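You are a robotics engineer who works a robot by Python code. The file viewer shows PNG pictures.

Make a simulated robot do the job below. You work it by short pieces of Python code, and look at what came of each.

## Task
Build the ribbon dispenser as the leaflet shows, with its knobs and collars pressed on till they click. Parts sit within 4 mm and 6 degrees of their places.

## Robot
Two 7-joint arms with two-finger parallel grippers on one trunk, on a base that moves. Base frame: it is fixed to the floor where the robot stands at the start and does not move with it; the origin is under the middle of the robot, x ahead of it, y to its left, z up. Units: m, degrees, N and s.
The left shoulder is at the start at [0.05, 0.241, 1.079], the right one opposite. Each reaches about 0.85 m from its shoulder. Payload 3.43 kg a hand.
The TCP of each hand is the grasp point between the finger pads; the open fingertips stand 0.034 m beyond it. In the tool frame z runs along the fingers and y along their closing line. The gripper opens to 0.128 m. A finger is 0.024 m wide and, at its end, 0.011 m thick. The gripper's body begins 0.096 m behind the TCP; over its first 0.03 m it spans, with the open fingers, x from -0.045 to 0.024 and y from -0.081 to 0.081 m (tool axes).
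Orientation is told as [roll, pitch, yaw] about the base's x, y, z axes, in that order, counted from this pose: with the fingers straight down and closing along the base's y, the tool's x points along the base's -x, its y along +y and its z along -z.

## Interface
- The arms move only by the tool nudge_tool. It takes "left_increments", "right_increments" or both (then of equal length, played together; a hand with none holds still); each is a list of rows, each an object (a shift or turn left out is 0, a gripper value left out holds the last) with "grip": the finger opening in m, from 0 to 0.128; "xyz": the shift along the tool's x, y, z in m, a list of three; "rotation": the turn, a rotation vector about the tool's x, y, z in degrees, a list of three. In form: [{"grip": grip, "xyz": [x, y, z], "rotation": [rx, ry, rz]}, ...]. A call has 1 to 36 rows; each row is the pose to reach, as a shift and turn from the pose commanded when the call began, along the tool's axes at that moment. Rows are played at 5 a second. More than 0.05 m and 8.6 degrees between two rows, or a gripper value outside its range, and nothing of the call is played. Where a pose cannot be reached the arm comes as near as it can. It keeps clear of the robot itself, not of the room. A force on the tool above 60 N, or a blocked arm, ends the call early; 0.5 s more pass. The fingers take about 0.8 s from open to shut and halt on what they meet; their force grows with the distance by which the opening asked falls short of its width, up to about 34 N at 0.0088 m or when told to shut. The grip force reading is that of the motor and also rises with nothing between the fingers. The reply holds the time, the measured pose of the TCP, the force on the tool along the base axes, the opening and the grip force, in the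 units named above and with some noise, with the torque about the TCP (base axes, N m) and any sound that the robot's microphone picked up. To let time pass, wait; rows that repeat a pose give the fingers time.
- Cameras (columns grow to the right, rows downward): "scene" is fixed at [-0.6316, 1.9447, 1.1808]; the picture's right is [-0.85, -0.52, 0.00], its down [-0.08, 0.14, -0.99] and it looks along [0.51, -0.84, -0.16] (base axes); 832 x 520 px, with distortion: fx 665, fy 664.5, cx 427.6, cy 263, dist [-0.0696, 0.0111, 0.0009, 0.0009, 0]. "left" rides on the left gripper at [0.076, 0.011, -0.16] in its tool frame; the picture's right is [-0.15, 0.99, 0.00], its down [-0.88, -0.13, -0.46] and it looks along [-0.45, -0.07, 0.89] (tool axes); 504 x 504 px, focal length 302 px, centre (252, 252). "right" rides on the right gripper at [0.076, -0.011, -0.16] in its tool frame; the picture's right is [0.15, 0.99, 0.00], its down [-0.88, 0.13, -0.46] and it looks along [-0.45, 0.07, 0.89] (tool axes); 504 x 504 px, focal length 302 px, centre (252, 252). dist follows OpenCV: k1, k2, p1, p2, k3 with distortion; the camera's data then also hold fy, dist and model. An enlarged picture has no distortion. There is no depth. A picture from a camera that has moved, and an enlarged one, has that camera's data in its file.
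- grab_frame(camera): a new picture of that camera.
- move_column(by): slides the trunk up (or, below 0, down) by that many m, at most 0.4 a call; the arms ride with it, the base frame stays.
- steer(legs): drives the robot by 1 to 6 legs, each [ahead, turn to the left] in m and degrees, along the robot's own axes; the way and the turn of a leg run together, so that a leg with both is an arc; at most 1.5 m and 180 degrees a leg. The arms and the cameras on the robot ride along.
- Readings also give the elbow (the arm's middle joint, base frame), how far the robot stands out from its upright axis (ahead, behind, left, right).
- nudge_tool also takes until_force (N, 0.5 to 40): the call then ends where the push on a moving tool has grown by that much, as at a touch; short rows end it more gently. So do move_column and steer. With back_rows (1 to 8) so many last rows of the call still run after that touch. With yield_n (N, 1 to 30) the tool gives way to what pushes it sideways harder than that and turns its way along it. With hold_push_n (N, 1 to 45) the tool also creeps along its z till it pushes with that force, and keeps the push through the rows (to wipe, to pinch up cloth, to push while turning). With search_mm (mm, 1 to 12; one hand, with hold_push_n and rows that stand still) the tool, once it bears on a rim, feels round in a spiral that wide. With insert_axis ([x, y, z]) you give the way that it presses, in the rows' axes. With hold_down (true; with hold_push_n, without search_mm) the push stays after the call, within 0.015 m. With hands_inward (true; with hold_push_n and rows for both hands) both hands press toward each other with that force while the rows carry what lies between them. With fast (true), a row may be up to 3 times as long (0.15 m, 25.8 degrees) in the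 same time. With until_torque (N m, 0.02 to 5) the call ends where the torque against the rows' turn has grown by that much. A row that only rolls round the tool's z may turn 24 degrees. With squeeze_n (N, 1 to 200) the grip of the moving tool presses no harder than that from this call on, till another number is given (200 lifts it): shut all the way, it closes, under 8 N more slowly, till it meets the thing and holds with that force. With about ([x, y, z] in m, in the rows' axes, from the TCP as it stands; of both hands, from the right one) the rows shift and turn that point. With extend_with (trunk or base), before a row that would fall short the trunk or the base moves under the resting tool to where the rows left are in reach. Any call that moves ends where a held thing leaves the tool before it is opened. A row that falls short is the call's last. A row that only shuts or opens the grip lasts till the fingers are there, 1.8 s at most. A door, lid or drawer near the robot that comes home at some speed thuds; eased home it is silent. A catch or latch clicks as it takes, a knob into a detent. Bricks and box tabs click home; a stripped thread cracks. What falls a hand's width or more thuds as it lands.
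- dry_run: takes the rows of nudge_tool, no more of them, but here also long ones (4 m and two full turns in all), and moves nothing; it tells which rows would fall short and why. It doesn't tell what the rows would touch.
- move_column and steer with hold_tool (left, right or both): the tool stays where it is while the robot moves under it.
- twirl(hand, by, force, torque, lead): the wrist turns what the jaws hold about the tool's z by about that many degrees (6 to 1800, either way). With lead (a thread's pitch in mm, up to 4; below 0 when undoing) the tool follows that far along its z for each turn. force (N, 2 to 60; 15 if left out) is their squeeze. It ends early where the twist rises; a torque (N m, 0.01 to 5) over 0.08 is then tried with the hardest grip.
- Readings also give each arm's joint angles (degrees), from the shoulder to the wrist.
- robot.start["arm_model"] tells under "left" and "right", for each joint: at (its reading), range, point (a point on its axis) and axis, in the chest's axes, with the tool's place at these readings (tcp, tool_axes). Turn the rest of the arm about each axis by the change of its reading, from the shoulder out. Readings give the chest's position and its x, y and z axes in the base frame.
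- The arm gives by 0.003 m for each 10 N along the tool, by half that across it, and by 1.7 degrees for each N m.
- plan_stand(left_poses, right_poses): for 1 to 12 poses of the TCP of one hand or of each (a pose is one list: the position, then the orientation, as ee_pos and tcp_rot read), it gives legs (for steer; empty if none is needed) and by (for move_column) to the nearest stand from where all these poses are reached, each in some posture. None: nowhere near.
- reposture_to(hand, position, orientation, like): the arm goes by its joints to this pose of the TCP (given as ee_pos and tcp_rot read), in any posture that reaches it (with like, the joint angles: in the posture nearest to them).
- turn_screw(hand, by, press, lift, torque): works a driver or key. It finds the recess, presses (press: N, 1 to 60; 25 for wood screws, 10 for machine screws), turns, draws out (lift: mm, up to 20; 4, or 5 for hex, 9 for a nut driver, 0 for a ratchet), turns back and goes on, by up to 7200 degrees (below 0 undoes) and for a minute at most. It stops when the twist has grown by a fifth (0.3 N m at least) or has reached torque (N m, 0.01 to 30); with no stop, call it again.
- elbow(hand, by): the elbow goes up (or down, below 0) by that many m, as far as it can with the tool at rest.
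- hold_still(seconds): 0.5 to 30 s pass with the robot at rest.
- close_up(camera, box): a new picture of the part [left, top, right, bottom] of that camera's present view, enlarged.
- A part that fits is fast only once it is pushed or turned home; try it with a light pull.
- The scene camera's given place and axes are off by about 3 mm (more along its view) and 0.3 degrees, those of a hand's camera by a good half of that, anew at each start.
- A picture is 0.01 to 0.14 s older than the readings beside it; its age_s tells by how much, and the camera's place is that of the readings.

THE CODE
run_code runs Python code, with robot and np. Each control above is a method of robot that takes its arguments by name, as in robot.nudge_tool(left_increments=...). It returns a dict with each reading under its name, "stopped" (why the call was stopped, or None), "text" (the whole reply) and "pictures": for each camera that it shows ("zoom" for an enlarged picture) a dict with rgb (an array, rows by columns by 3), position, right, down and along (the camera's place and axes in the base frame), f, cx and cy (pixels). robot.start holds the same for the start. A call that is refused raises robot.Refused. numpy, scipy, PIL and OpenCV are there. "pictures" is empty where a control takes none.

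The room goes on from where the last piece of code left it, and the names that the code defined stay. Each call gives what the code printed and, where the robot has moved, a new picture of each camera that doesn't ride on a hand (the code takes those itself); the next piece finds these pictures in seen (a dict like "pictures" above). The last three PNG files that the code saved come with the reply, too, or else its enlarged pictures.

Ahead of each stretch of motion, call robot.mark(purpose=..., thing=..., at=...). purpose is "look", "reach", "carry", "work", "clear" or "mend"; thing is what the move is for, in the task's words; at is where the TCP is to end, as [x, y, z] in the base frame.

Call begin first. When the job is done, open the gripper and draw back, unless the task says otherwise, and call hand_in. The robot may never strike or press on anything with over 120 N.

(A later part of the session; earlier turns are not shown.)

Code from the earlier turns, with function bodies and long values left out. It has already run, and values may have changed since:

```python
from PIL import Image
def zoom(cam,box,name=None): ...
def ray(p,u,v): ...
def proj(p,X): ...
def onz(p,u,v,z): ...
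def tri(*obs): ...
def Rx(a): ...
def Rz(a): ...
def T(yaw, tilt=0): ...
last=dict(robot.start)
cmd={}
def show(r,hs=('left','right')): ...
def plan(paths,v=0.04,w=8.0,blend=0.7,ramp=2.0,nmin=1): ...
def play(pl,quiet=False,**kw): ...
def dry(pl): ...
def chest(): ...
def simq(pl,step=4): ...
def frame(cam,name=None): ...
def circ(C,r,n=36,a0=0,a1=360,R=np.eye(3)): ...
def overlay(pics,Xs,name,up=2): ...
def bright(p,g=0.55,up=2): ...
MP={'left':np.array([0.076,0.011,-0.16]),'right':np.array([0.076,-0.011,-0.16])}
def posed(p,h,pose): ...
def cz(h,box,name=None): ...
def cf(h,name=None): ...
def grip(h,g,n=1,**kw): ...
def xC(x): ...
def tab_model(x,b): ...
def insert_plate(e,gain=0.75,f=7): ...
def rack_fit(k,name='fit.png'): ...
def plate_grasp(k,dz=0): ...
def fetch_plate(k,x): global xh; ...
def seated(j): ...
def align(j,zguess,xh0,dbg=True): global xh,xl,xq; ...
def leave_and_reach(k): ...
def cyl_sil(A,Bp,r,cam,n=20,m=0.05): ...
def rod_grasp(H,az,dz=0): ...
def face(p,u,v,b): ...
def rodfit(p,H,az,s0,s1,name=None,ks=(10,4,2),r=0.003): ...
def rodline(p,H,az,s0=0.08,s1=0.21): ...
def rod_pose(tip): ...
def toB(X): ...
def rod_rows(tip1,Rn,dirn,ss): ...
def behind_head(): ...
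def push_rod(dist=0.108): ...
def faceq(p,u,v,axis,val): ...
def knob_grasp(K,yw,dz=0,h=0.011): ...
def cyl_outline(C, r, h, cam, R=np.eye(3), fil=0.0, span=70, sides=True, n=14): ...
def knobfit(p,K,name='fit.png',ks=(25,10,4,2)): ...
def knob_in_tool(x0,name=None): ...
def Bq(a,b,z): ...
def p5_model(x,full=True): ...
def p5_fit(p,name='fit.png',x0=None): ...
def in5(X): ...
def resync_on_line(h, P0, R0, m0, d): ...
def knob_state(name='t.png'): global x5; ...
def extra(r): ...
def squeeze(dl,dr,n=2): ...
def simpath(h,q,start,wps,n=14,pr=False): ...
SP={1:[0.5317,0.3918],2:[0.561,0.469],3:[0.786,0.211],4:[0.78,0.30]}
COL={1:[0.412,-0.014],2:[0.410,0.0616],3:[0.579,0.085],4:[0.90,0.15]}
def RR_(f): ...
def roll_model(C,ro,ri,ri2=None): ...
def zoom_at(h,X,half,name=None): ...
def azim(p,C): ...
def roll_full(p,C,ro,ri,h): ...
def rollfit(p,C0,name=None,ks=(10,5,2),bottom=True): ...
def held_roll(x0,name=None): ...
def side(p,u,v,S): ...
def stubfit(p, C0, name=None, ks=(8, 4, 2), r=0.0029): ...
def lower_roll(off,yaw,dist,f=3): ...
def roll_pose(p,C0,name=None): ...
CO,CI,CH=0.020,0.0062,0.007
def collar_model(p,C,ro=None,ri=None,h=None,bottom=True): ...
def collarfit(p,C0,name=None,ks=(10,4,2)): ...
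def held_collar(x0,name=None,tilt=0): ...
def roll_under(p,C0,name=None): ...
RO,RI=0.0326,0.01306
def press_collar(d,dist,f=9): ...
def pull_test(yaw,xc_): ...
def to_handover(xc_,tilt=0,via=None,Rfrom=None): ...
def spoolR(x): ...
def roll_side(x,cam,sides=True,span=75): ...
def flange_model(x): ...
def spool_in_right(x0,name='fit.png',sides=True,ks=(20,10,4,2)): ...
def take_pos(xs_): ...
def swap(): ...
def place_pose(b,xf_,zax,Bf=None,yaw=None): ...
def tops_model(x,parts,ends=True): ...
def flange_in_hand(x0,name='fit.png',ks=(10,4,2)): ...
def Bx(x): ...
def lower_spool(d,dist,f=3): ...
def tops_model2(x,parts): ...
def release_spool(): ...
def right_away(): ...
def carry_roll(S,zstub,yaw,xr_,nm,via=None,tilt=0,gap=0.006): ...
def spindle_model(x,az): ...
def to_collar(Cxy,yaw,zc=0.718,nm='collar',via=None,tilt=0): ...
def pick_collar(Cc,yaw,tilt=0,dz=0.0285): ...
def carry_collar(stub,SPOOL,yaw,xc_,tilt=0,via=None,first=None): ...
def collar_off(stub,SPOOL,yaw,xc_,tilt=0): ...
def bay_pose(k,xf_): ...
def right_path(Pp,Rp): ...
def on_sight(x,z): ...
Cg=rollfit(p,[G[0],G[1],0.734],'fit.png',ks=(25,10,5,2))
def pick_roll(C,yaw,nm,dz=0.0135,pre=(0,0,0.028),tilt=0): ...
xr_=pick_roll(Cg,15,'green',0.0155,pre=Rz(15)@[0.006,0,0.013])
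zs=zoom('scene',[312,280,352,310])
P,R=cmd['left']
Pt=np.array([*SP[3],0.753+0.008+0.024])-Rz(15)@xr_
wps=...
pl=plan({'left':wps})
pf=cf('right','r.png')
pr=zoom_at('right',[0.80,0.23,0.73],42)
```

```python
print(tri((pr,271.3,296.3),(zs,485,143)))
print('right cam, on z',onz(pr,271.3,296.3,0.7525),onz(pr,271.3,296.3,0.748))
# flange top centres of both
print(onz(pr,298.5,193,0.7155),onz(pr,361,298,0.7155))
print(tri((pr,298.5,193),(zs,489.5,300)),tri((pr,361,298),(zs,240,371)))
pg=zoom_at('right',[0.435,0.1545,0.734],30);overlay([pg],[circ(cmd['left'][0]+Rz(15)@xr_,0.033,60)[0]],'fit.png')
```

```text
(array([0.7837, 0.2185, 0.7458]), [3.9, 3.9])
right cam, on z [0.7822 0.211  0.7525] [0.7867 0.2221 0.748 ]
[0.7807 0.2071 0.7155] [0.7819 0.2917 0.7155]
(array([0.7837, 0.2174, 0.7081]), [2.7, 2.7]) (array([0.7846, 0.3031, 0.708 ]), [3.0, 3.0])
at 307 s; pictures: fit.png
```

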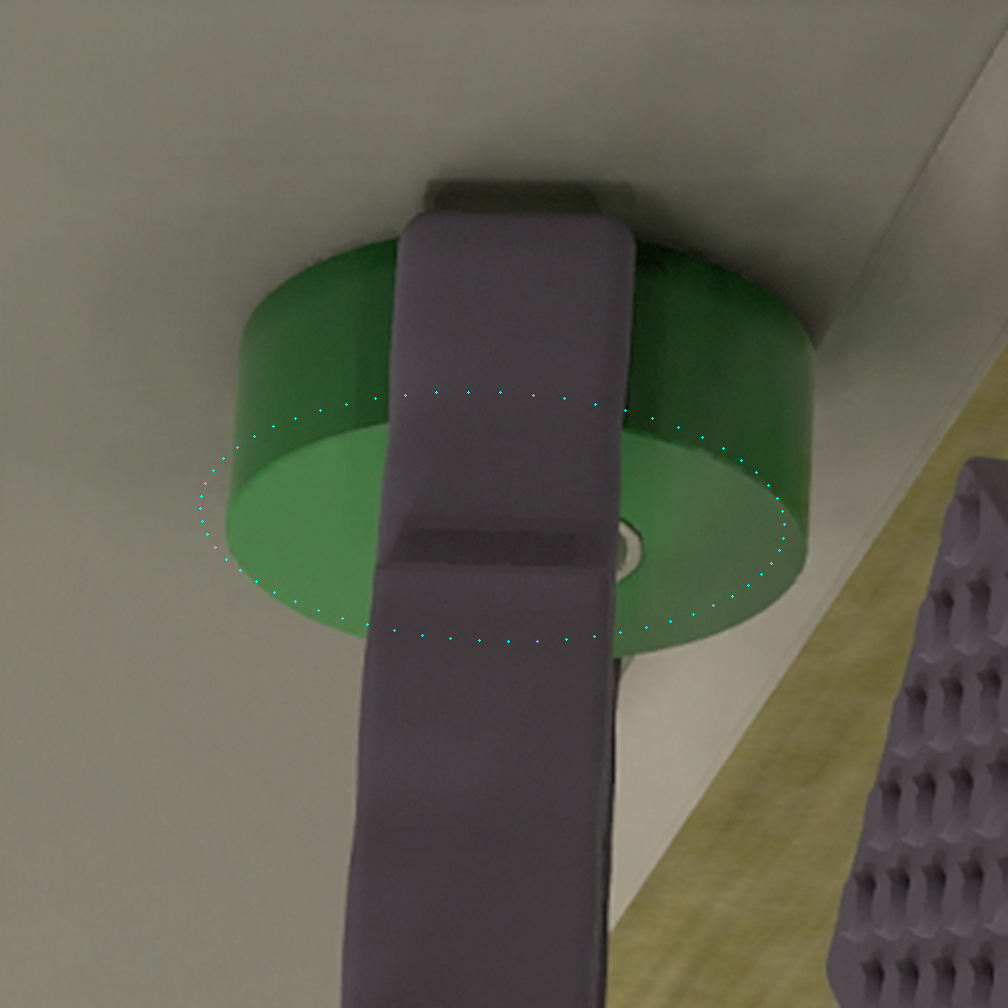

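```python
SP[3]=[0.786,0.214];SP[4]=[0.787,0.300]
P,R=cmd['left'];Pt=np.array([*SP[3],0.759+0.024])-Rz(15)@xr_
wps=[(P+[0.001,0,0.012],R,None,0.008),(P+[0.035,0.0,0.04],R,None,0.022),([0.56,0.165,0.815],R),(Pt+[-0.04,-0.005,0.016],R),(Pt+[-0.004,0,0.009],R,None,0.02),(Pt,R,None,0.007)]
robot.mark(purpose='carry',thing='green roll',at=[float(v) for v in Pt-[0,0,0.045]])
r=play(plan({'left':wps}))
xr2=held_roll(xr_)
p=cz('left',[212,190,296,274]);Image.fromarray(bright(p,0.5,2)).save('z.png')
zs=zoom('scene',[316,276,356,306]);Image.fromarray(bright(zs,0.55,1)).save('s.png')
pf=cf('left','l.png')
```

```text
t 310.6 stopped: None
  left P [0.783  0.2148 0.7979] rot [0.1, 0.2, 15.0] dP(mm) [-2.1  0.8 -0.7] dR [ 0.04  0.22 -0.  ] F [-0.2, 0.3, -0.3] Tq [0.03, 0.01, -0.02] gap 0.0643 gf 33.6 q [  87   49 -106   56  -82   74 -139]
  chest [0.1095, -0.0184, 1.1306] [0.1091, -0.018, -19.6] ["left joints allow a turn about the tool's z of: [30.0, -310.0]"]
fit [ 0.0001 -0.0001 -0.0142] n 80 med|res|px 0.3
at 311 s; pictures: scene, z.png, s.png, l.png
```

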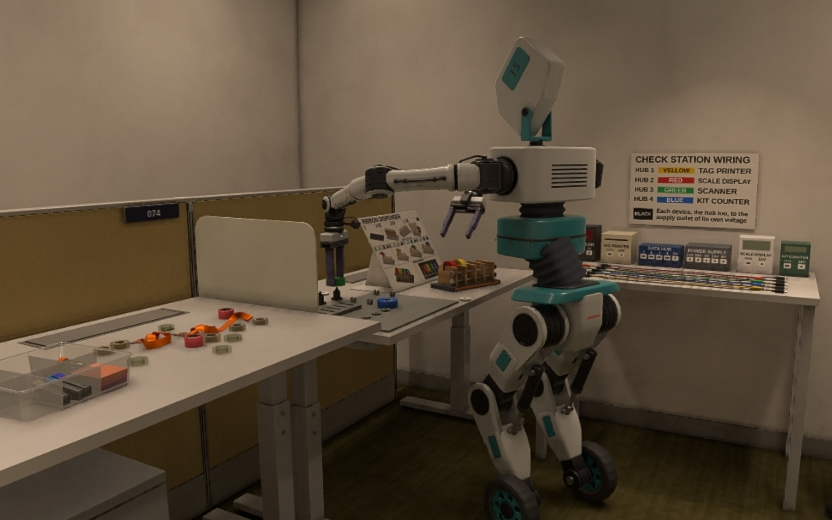

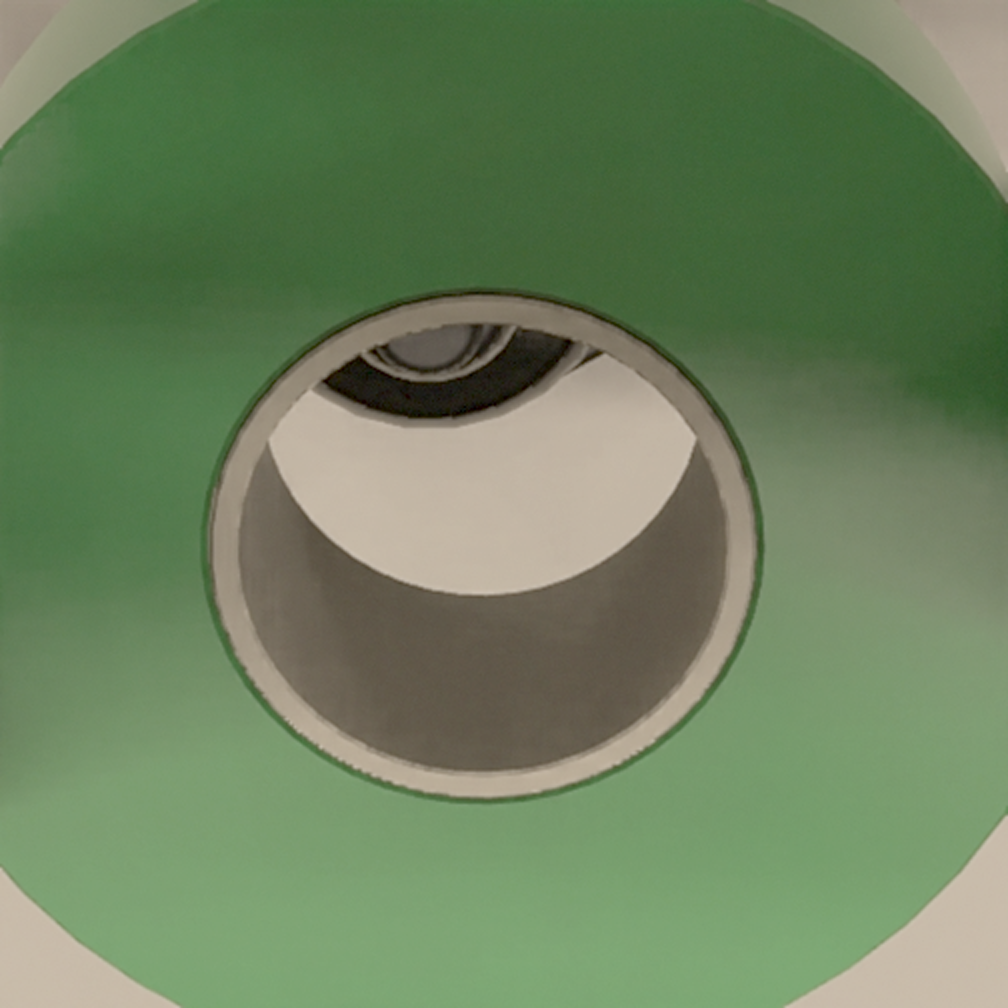

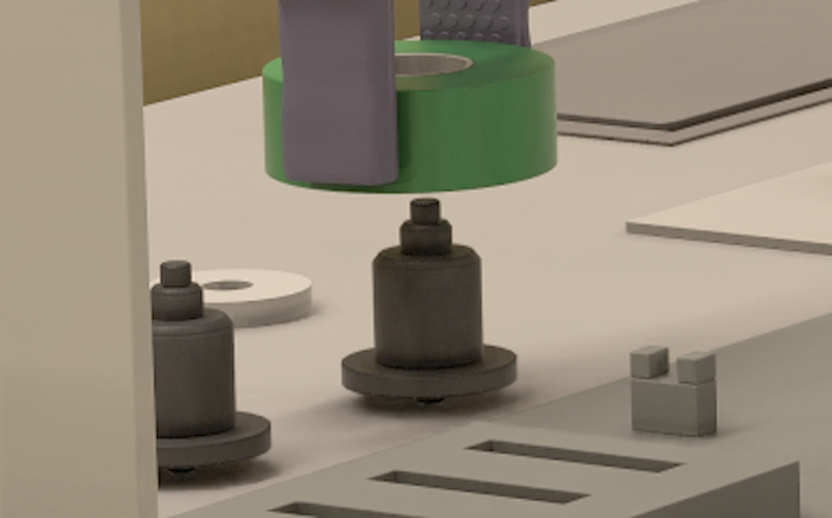

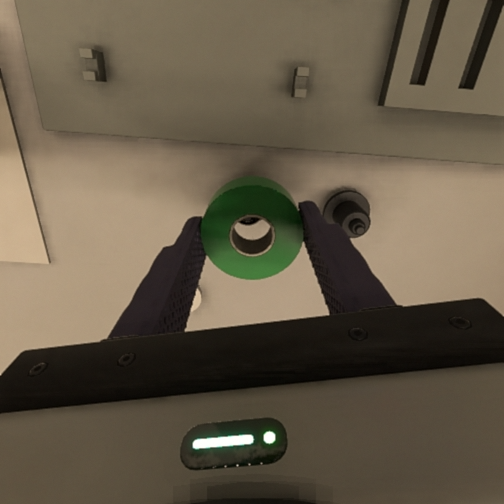

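```python
def anchored(zs,u,v,X):
    o,d=ray(zs,u,v);q=dict(zs);w=np.array(X)-o;q['position']=o+(w-d*(w@d));return q
def on_sightL(x,z):
    c=T(0)@MP['left'];return c+(np.array(x)-c)*(z-c[2])/(x[2]-c[2])
xr2=on_sightL(xr2,-0.015);print(xr2)
P,R=cmd['left'];Cr=P+Rz(15)@xr2
za=anchored(zs,411.5,166,Cr-[0,0,0.024])
st,e=tri((p,213.8,169.5),(za,425,203));print(st,e,(st-Cr)*1000)
overlay([p],[np.vstack([circ(st,0.003,20)[0],circ(st-[0,0,0.0135],0.0124,60)[0],circ(Cr,RI,40)[0],circ(Cr-[0,0,0.024],RI,40)[0]])],'fit.png')
overlay([za],[np.vstack([circ(st,0.003,10)[0],circ(st-[0,0,0.0135],0.0124,30)[0],circ(Cr,0.033,60)[0],circ(Cr-[0,0,0.024],0.033,60)[0],circ(st-[0,0,0.0365],0.02,40)[0]])],'a.png',up=1)
p4=zoom_at('left',[*SP[4],0.735],36);Image.fromarray(bright(p4,0.5,2)).save('z.png')
```

```text
[ 0.0004 -0.0002 -0.015 ]
[0.7858 0.2104 0.7506] [0.8, 0.8] [  0.2238  -3.5849 -32.9695]
at 311 s; pictures: fit.png, a.png, z.png
```

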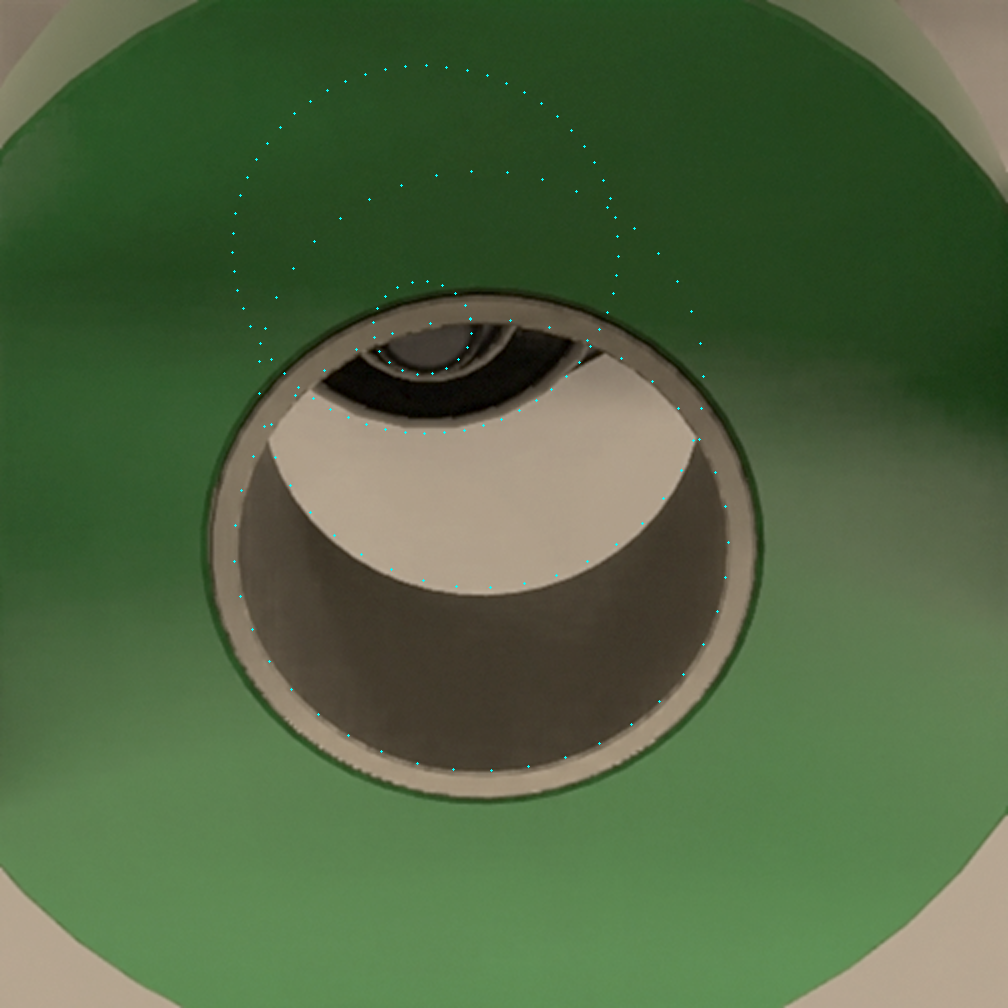

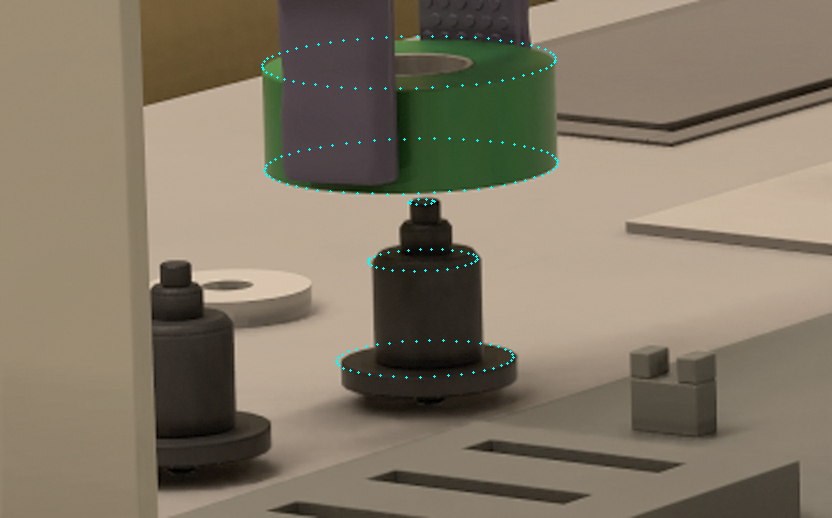

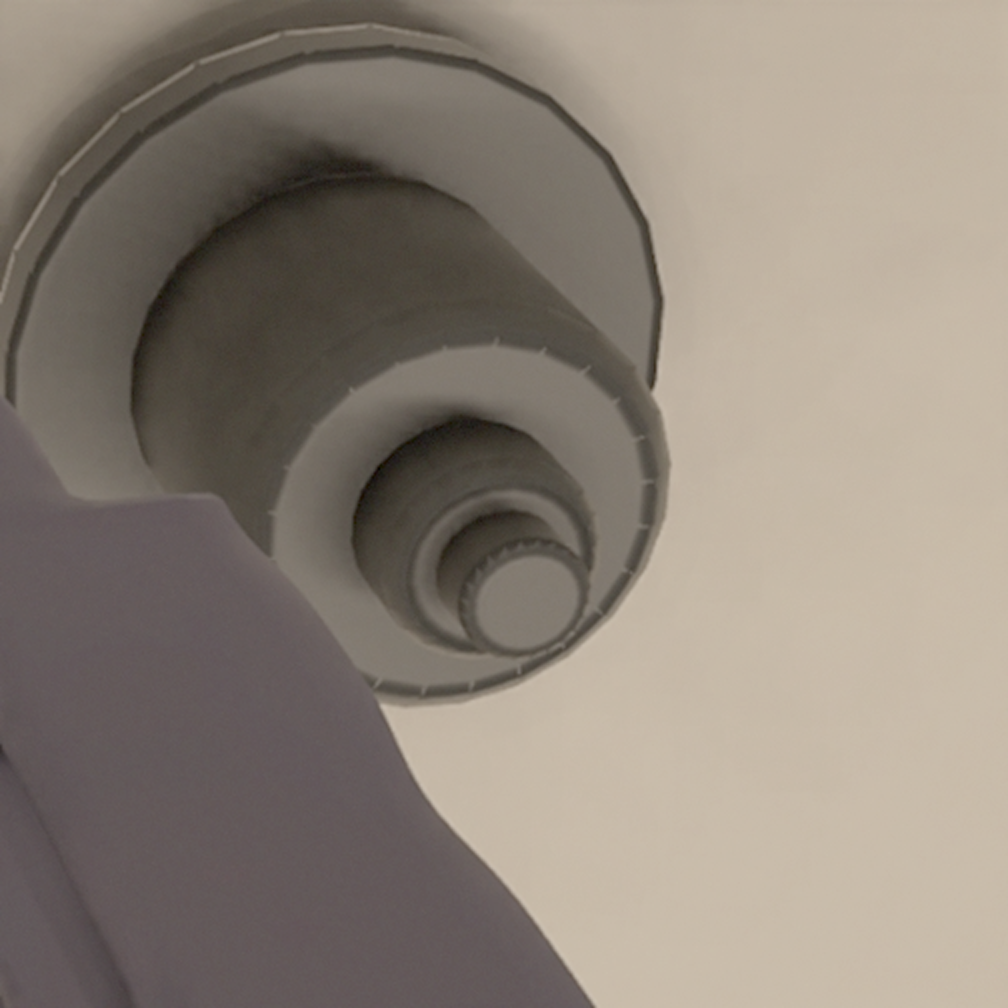

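```python
S4=onz(p4,262.8,300.8,0.7506);print('S4',S4)
pc4=zoom_at('left',[0.885,0.17,0.712],30);Image.fromarray(bright(pc4,0.6,1)).save('a.png')
P,R=cmd['left'];d=np.array([0.0,-0.0036,0])
r=play(plan({'left':[(P+d-[0,0,0.008],R),(P+d-[0,0,0.0183],R)]},v=0.005))
p=cz('left',[212,190,296,274]);Image.fromarray(bright(p,0.5,2)).save('z.png')
zs=zoom('scene',[316,276,356,306]);Image.fromarray(bright(zs,0.55,1)).save('s.png')
```

```text
S4 [0.7869 0.2958 0.7506]
t 312.1 stopped: None
  left P [0.7849 0.2108 0.7789] rot [0.1, 0.2, 15.0] dP(mm) [-0.2  0.4 -1.4] dR [ 0.04  0.22 -0.  ] F [0.5, 0.1, 0.1] Tq [0.05, 0.01, 0.03] gap 0.0643 gf 33.9 q [  85   48 -105   55  -82   72 -139]
  chest [0.1095, -0.0184, 1.1306] [0.1091, -0.018, -19.6] ["left joints allow a turn about the tool's z of: [30.0, -310.0]"]
at 312 s; pictures: scene, a.png, z.png, s.png
```

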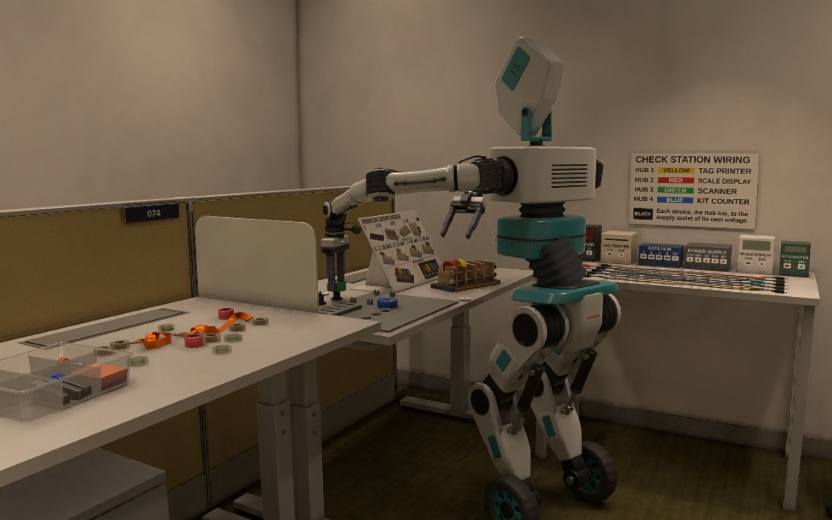

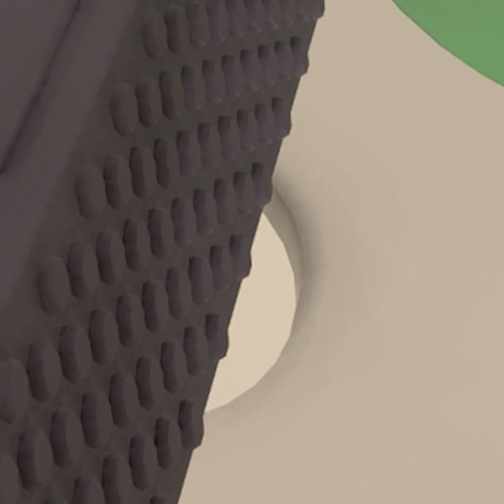

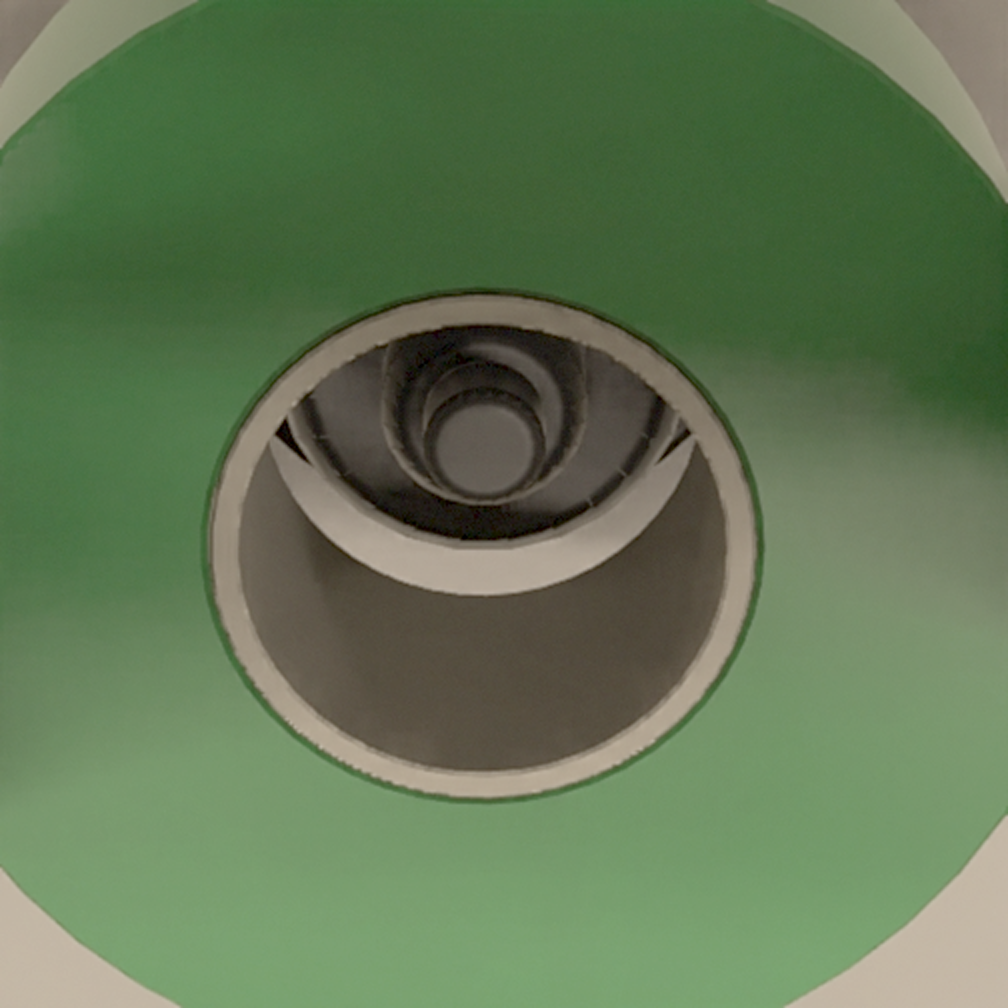

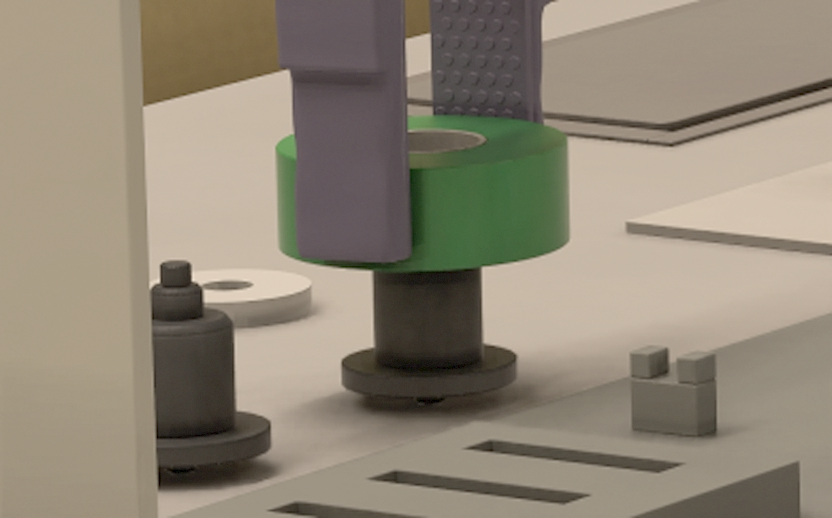

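```python
r=lower_roll(np.array([-0.0005,0.0001]),15,0.0268,2.5)
p=cz('left',[212,190,296,274]);Image.fromarray(bright(p,0.5,2)).save('z.png')
zs=zoom('scene',[316,276,356,306]);Image.fromarray(bright(zs,0.55,1)).save('s.png')
xr2=held_roll(xr2)
```

```text
t 314.7 stopped: None
  left P [0.784  0.2112 0.7528] rot [0.1, 0.2, 15.0] dP(mm) [-0.7  0.8 -0.2] dR [ 0.04  0.22 -0.  ] F [0.6, 0.2, 0.0] Tq [-0.02, -0.02, 0.02] gap 0.0643 gf 33.9 q [  81   46 -105   52  -81   70 -140]
  chest [0.1094, -0.0184, 1.1306] [0.1091, -0.018, -19.6] ["left joints allow a turn about the tool's z of: [30.0, -310.0]"]
sank 26.100000000000012 []
fit [ 0.0001 -0.0002 -0.0143] n 80 med|res|px 0.33
at 315 s; pictures: scene, z.png, s.png
```

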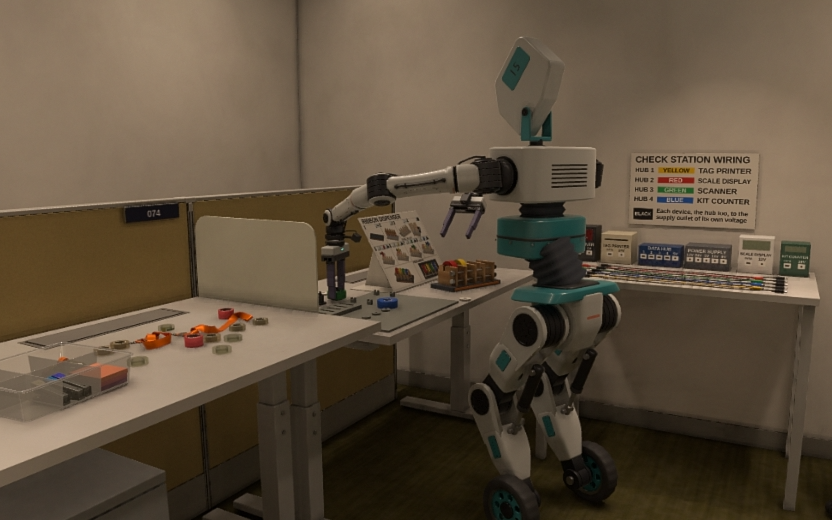

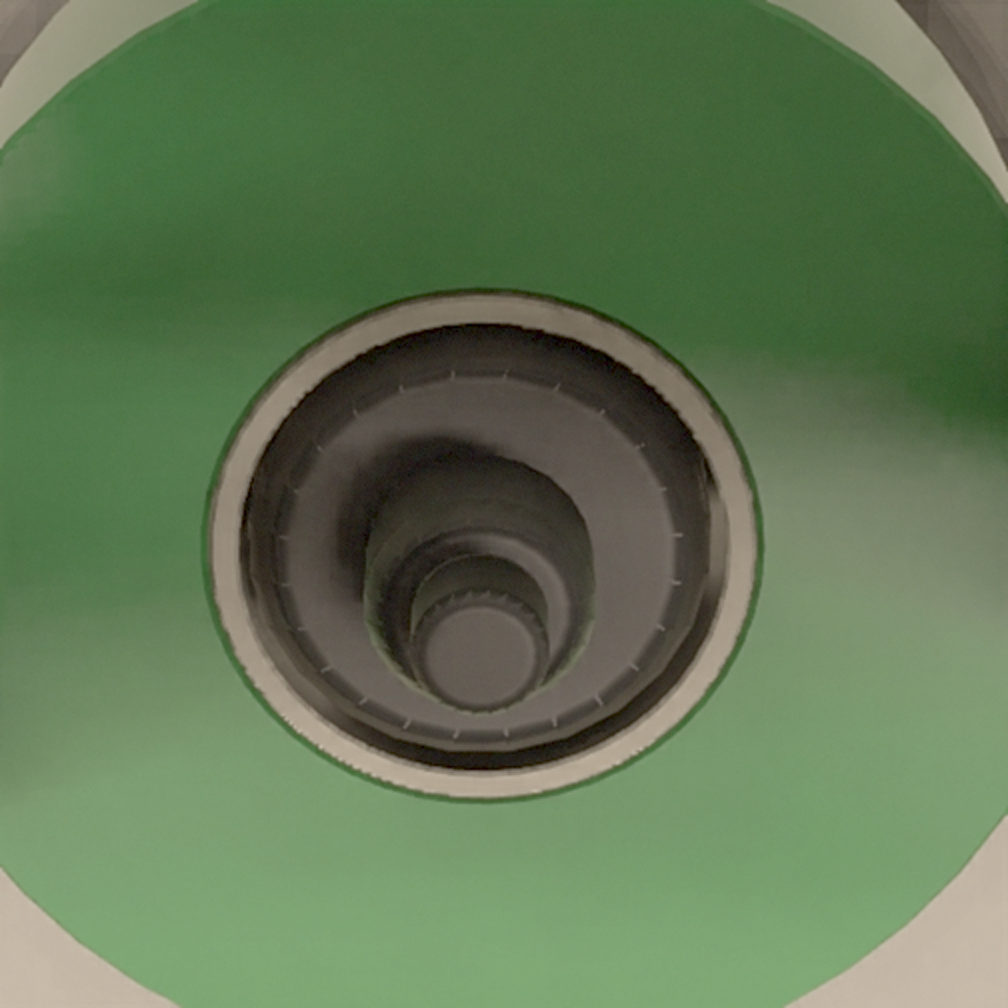

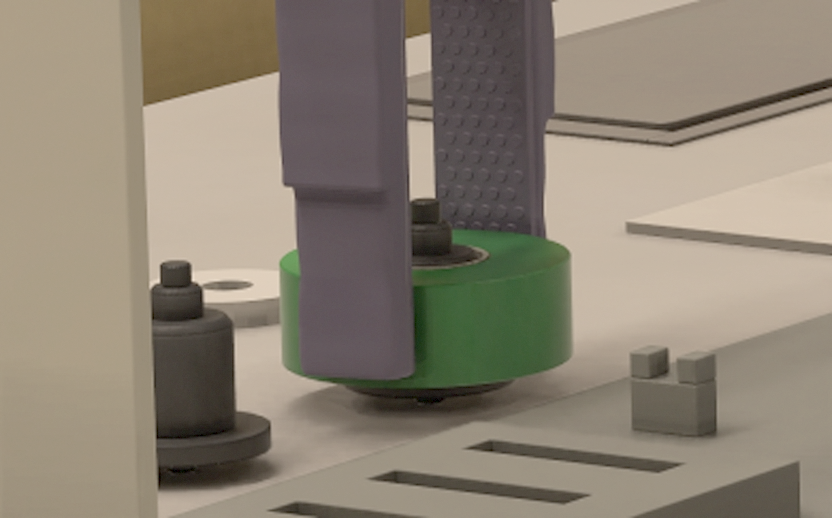

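```python
P,R=cmd['left'];Cr=P+Rz(15)@on_sightL(xr2,-0.015)
robot.mark(purpose='clear',thing='green roll',at=[float(v) for v in P+[0,0,0.05]])
r=play({'left':[(P,R,0.069),(P,R,0.078)]})
p=cz('left',[175,155,335,315])
xs=roll_pose(p,Cr,'fit.png');print(Cr,xs)
zs=zoom('scene',[316,276,356,306]);Image.fromarray(bright(zs,0.55,1)).save('s.png')
pc4=zoom_at('left',[0.895,0.16,0.712],30);Image.fromarray(bright(pc4,0.6,1)).save('a.png')
```

```text
t 315.8 stopped: None
  left P [0.784  0.211  0.7528] rot [0.1, 0.2, 15.0] dP(mm) [-0.7  0.6 -0.2] dR [ 0.04  0.22 -0.  ] F [0.5, -0.2, 0.9] Tq [-0.01, -0.02, -0.02] gap 0.0781 gf 0.1 q [  81   46 -105   52  -81   70 -140]
  chest [0.1095, -0.0184, 1.1306] [0.1091, -0.018, -19.6] ["left joints allow a turn about the tool's z of: [30.0, -310.0]"]
fit [ 0.7849  0.2105  0.7387 -0.0001  0.    ] n 80 med|res|px 0.19
[0.7852 0.2103 0.738 ] [ 0.7849  0.2105  0.7387 -0.0001  0.    ]
at 316 s; pictures: scene, fit.png, s.png, a.png
```

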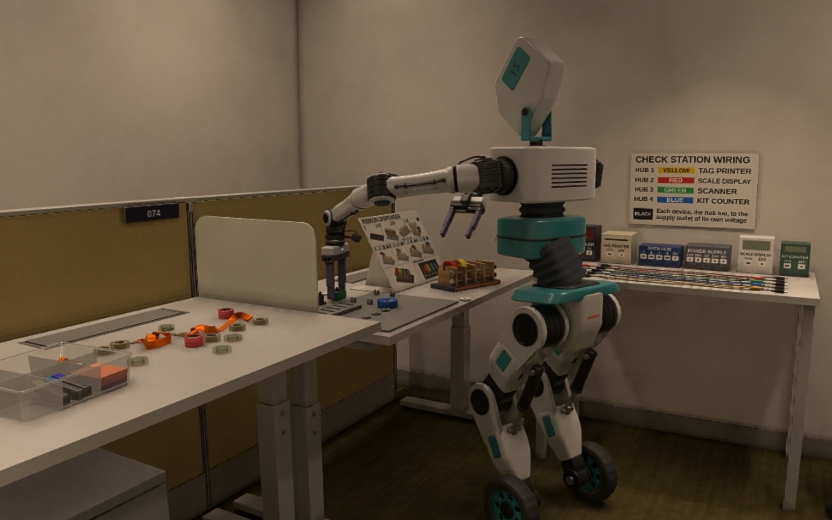

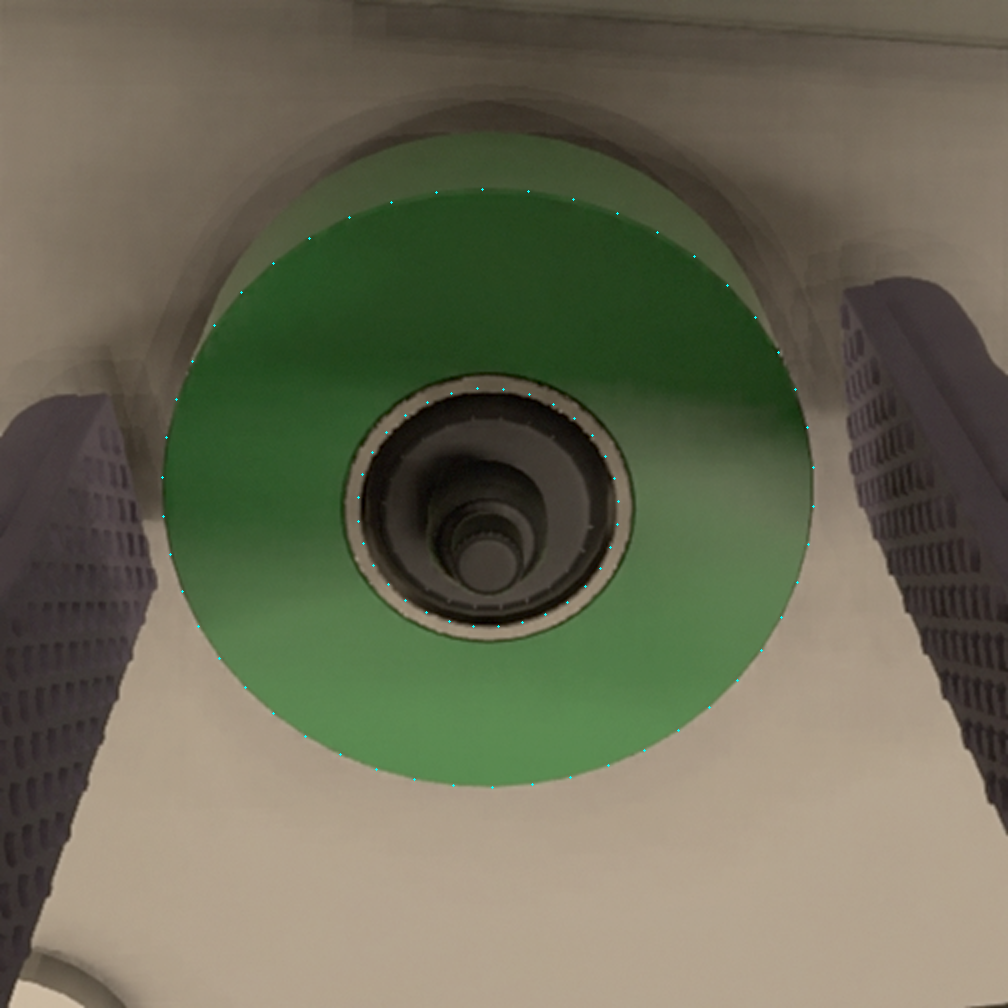

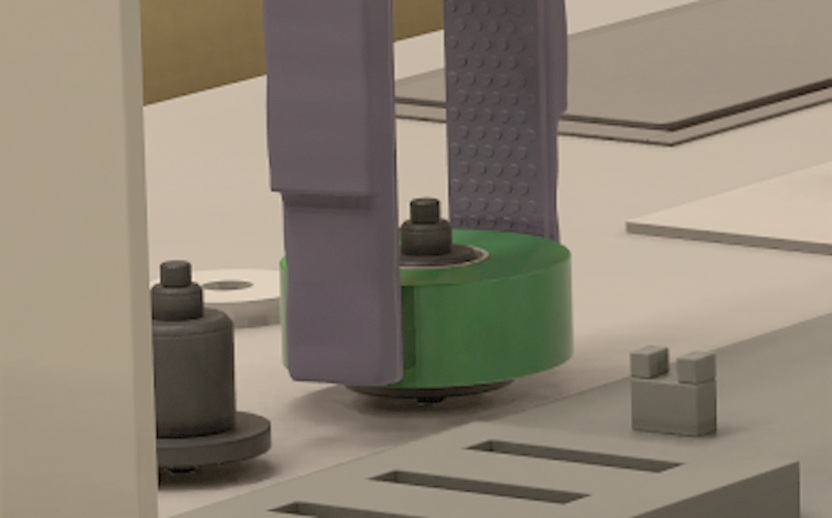

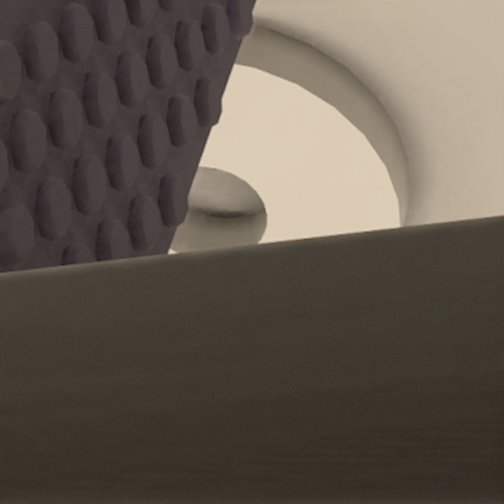

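```python
SPOOL=np.array([0.7850,0.2104,0.7382]);stub=SPOOL+[0,0,0.0125]
C4=onz(pc4,211,211,0.7112);print('C4',C4)
ch,hd=chest();q0=np.array(last['left_joint angles'])
def tilt_grasp(C,yaw,tilt,s=0.0065,clr=0.0012):
    t=np.radians(tilt);Rt=T(yaw,tilt)
    tip=np.array(C)+Rz(yaw)@[s,0,-CH+clr+0.012*np.sin(t)]
    return tip-0.034*Rt[:,2],Rt
P,R=cmd['left']
for yaw in (0,-8):
  for tilt in (12,14,16,18,20):
    Pg,Rt=tilt_grasp(C4,yaw,tilt)
    wps=[(P+[0,0,0.05],R),(Pg+[-0.02,0,0.05],Rt),(Pg,Rt)]
    print(yaw,tilt,simpath('left',q0,cmd['left'],wps));dry(plan({'left':wps}))
for tilt in (16,20):
  for Hx in (0.545,0.58,0.60):
    Pg,Rt=tilt_grasp(C4,0,tilt);xc=C4-Pg
    RL=Rx(-45)@T(0,tilt);PL=np.array([Hx,-0.045,0.87])-Rx(-45)@(xc-[0,0,0.0202])
    print(tilt,Hx,simpath('left',q0,cmd['left'],[(P+[0,0,0.05],Rt),(PL+[0,0.06,0.005],Rx(-38)@T(0,tilt)),(PL,RL),(PL-0.045*RL[:,2],RL)]))
```

```text
C4 [0.8911 0.1557 0.7112]
0 12 (array([  74.2316,   17.2269,  -91.4429,    3.2671,  -85.6285,   62.365 , -172.    ]), 0, np.float64(14.4), np.float64(5.2), 58)
8 rows; left hand would fall short: row 7, 8 (row 7: joint 7 at its end (1 is at the shoulder); short by 0.013 m and 0.0 degrees; the last pose is in reach with the trunk moved by -0.1 m; with extend_with the robot looks for a place from which the rows are in reach)
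0 14 (array([  74.4028,   22.3345,  -92.4416,   13.8351,  -88.2051,   60.0318, -168.0968]), 4, np.float64(6.2), np.float64(5.2), 47)
8 rows; left hand would fall short: row 8 (row 8: the arm is stretched; short by 0.008 m and 0.0 degrees; the last pose is in reach with the trunk moved by -0.05 m; with extend_with the robot looks for a place from which the rows are in reach)
0 16 (array([  74.3798,   24.181 ,  -92.7961,   17.7766,  -89.6867,   58.0841, -165.3901]), 7, np.float64(0.0), np.float64(5.3), 45)
8 rows; every row is in reach
0 18 (array([  74.6976,   29.457 ,  -94.7981,   28.7557,  -92.4955,   55.4941, -158.154 ]), 14, np.float64(0.0), np.float64(5.5), 39)
8 rows; every row is in reach
0 20 (array([  74.9333,   32.6845,  -96.2501,   35.6031,  -95.0774,   53.1097, -153.0513]), 19, np.float64(0.0), np.float64(5.7), 38)
8 rows; every row is in reach
-8 12 (array([  74.1526,   18.4274,  -89.9485,    4.4408,  -85.1873,   62.3218, -172.    ]), 0, np.float64(14.2), np.float64(5.8), 60)
8 rows; left hand would fall short: row 7, 8 (row 7: joint 7 at its end (1 is at the shoulder); short by 0.019 m and 1.0 degrees; the last pose is in reach with the trunk moved by -0.1 m; with extend_with the robot looks for a place from which the rows are in reach)
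-8 14 (array([  74.0341,   18.3776,  -89.4113,    4.2565,  -85.6668,   60.4576, -172.    ]), 0, np.float64(11.4), np.float64(6.0), 63)
8 rows; left hand would fall short: row 7, 8 (row 7: joint 7 at its end (1 is at the shoulder); short by 0.006 m and 0.0 degrees; the last pose is in reach with the trunk moved by -0.05 m; with extend_with the robot looks for a place from which the rows are in reach)
-8 16 (array([  74.0626,   25.1506,  -91.2385,   17.9314,  -88.089 ,   57.839 , -172.    ]), 0, np.float64(3.4), np.float64(6.1), 51)
9 rows; every row is in reach
-8 18 (array([  74.254 ,   30.4202,  -93.3693,   28.593 ,  -90.1242,   54.9477, -168.7483]), 3, np.float64(0.0), np.float64(6.2), 42)
9 rows; every row is in reach
-8 20 (array([  74.4323,   33.8027,  -94.9343,   35.4616,  -92.0957,   52.2102, -164.0508]), 8, np.float64(0.0), np.float64(6.4), 39)
9 rows; every row is in reach
16 0.545 (array([  83.8418,   86.0944,  -92.7548,  143.3528, -108.2683,   38.7398,  -90.5749]), 1, np.float64(0.0), np.float64(13.1), 108)
16 0.58 (array([  84.0583,   83.2895,  -91.8395,  136.2444, -101.8771,   38.2262,  -97.5227]), 8, np.float64(0.0), np.float64(12.4), 97)
16 0.6 (array([  84.0713,   81.5561,  -91.3163,  132.0798,  -98.3446,   38.1439, -101.4957]), 12, np.float64(0.0), np.float64(12.1), 91)
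20 0.545 (array([  82.5849,   86.5497,  -93.4714,  144.    , -120.795 ,   39.6229,  -79.8358]), 0, np.float64(29.0), np.float64(13.5), 114)
20 0.58 (array([  83.158 ,   83.8886,  -92.5691,  140.3463, -114.2754,   38.2327,  -86.5428]), 4, np.float64(0.0), np.float64(12.9), 104)
20 0.6 (array([  83.4025,   82.335 ,  -92.1356,  136.2716, -110.5273,   37.6223,  -90.5749]), 8, np.float64(0.0), np.float64(12.5), 98)
at 316 s; pictures: scene
```

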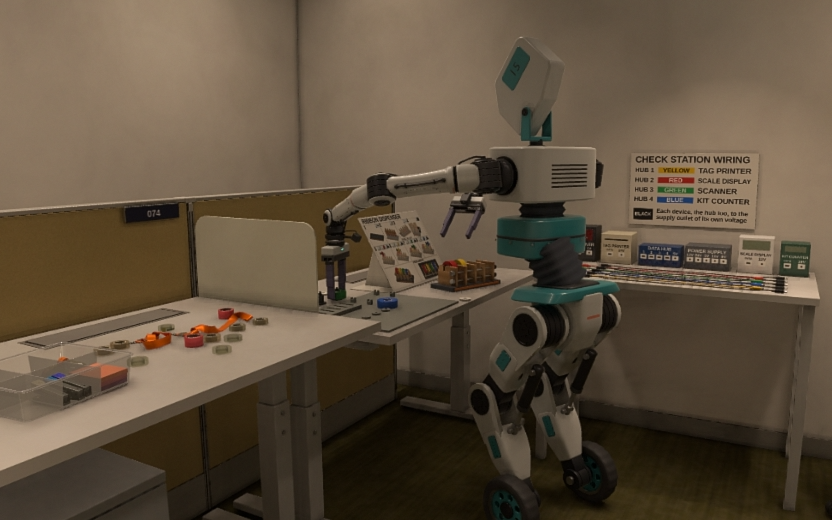

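```python
P,R=cmd['left'];YW,TL=3,18
Pg,Rt=tilt_grasp(C4,YW,TL);print(Pg,C4-Pg)
robot.mark(purpose='reach',thing='collar',at=[float(v) for v in Pg])
wps=[(P+[0,0,0.028],R,None,0.012),(P+[0.004,-0.002,0.056],R,None,0.02),(Pg+[-0.025,0.012,0.06],Rt,0.056),(Pg+[0,0,0.02],Rt,None,0.015)]
pl=plan({'left':wps},v=0.03,w=5);r=dry(pl)
if 'every row is in reach' in r['text']:
    r=play(pl)
    p=zoom_at('left',C4,48)
    Cc=collarfit(p,C4,'fit.png',ks=(30,12,4,2))
    frame('left','l.png')
    zs=zoom('scene',[310,276,350,306]);Image.fromarray(bright(zs,0.55,1)).save('s.png')
```

```text
[0.8871 0.1555 0.7414] [ 0.004   0.0002 -0.0302]
14 rows; every row is in reach
t 318.9 stopped: None
  left P [0.8862 0.1559 0.7602] rot [0.0, -17.7, 2.7] dP(mm) [-0.9  0.4 -1.2] dR [-0.01  0.3  -0.3 ] F [-0.2, -0.3, -0.5] Tq [0.01, -0.02, -0.01] gap 0.0561 gf 0.0 q [  79   31 -104   32  -87   56 -153]
  chest [0.1084, -0.0193, 1.131] [0.1091, -0.018, -19.6] ["left joints allow a turn about the tool's z of: [20.0, -320.0]"]
fit [0.8921 0.1548 0.7116] n 72 med|res|px 0.21
at 319 s; pictures: scene, fit.png, l.png, s.png
```

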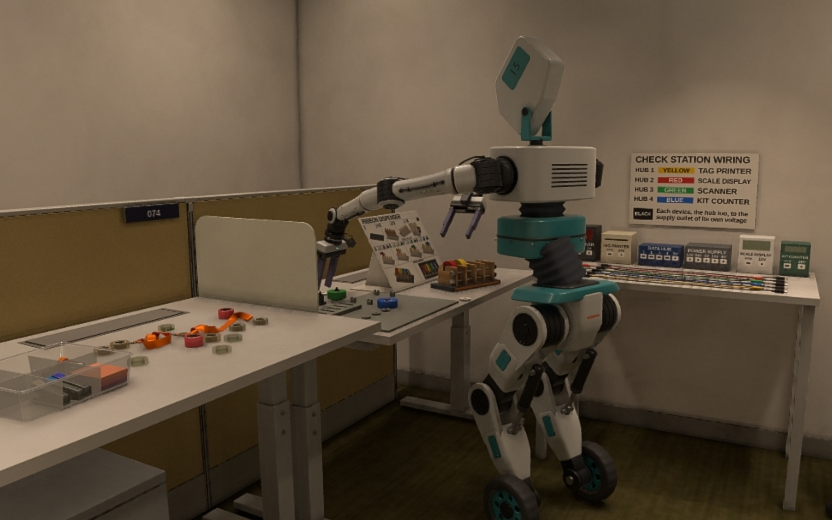

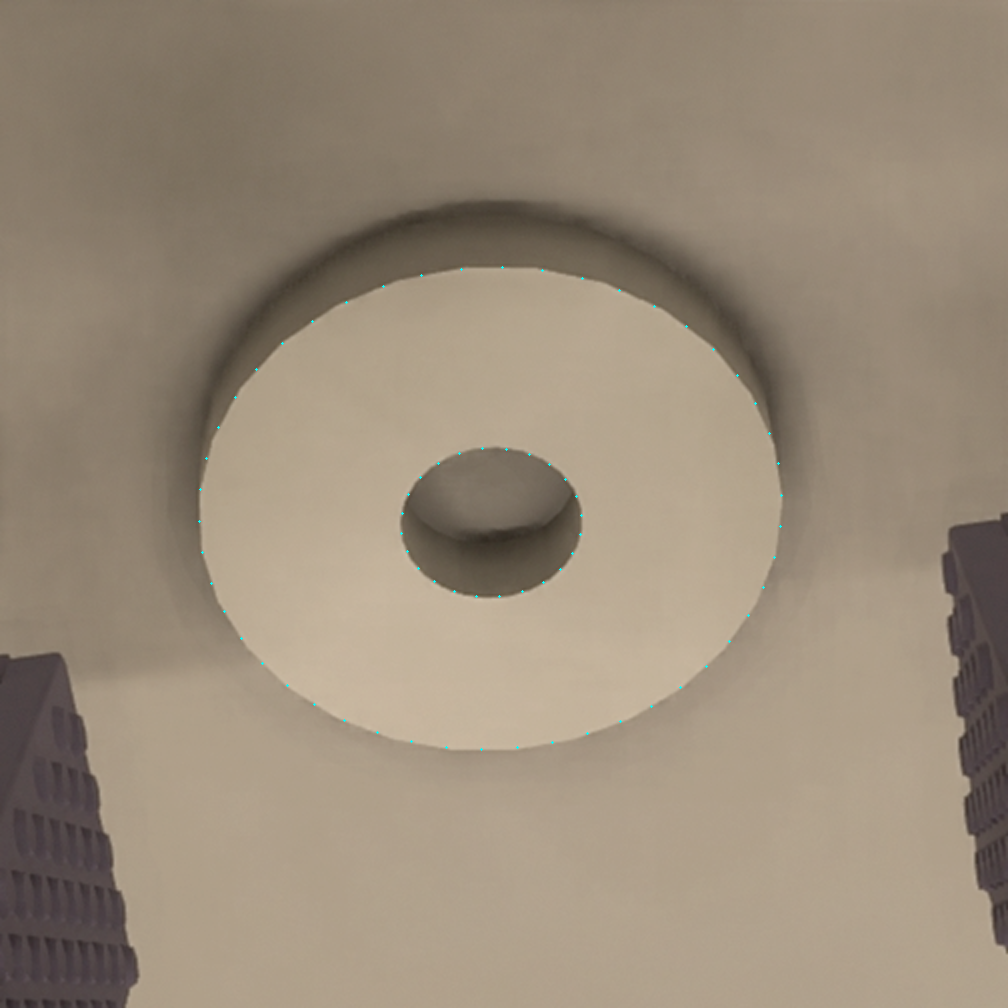

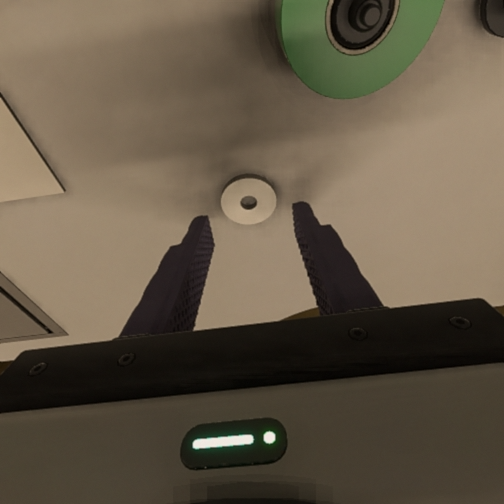

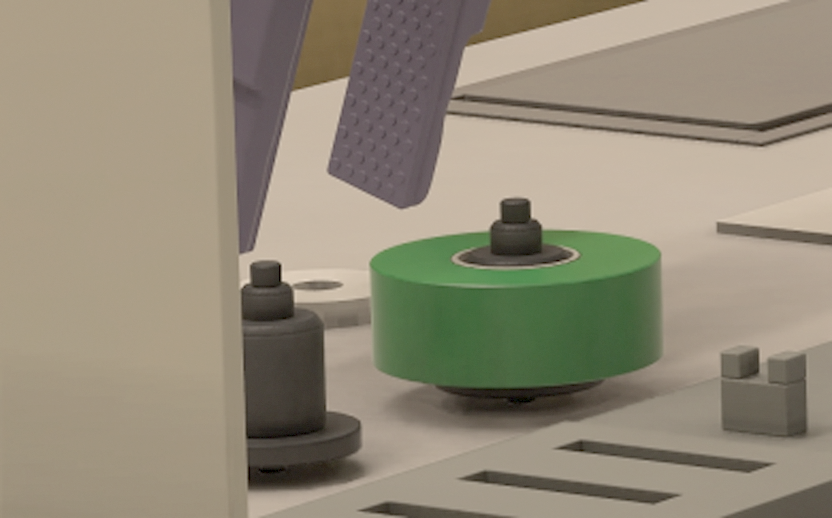

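```python
Pg,Rt=tilt_grasp(Cc,YW,TL,clr=0.0016)
pl=plan({'left':[(Pg+[0,0,0.010],Rt),(Pg,Rt,None,0.0035)]},v=0.006)
r=play(pl,until_force=2.2)
P,R=cmd['left']
def held_collar(x0,name=None,tilt=0):
    p=posed(zoom('left',[205,170,305,270]),'left',(np.zeros(3),T(0,tilt)))
    return collarfit(p,np.array(x0,float),name,(12,5,2))
print(Rz(-YW)@(Cc-Pg));xc3=held_collar(Rz(-YW)@(Cc-Pg),'fit.png',TL)
zs=zoom('scene',[312,282,336,300]);Image.fromarray(bright(zs,0.55,1)).save('s.png')
```

```text
t 320.5 stopped: None
  left P [0.8879 0.1552 0.7418] rot [0.1, -17.9, 2.7] dP(mm) [-0.2  0.6 -0.4] dR [ 0.09  0.1  -0.27] F [0.7, 1.0, 0.7] Tq [-0.03, 0.0, -0.01] gap 0.0561 gf 0.0 q [  76   29 -103   28  -86   54 -155]
  chest [0.1083, -0.0192, 1.131] [0.1091, -0.018, -19.6] ["left joints allow a turn about the tool's z of: [10.0, -320.0]"]
[ 0.004  -0.     -0.0306]
fit [ 0.0045 -0.0004 -0.0307] n 72 med|res|px 0.25
at 321 s; pictures: scene, fit.png, s.png
```

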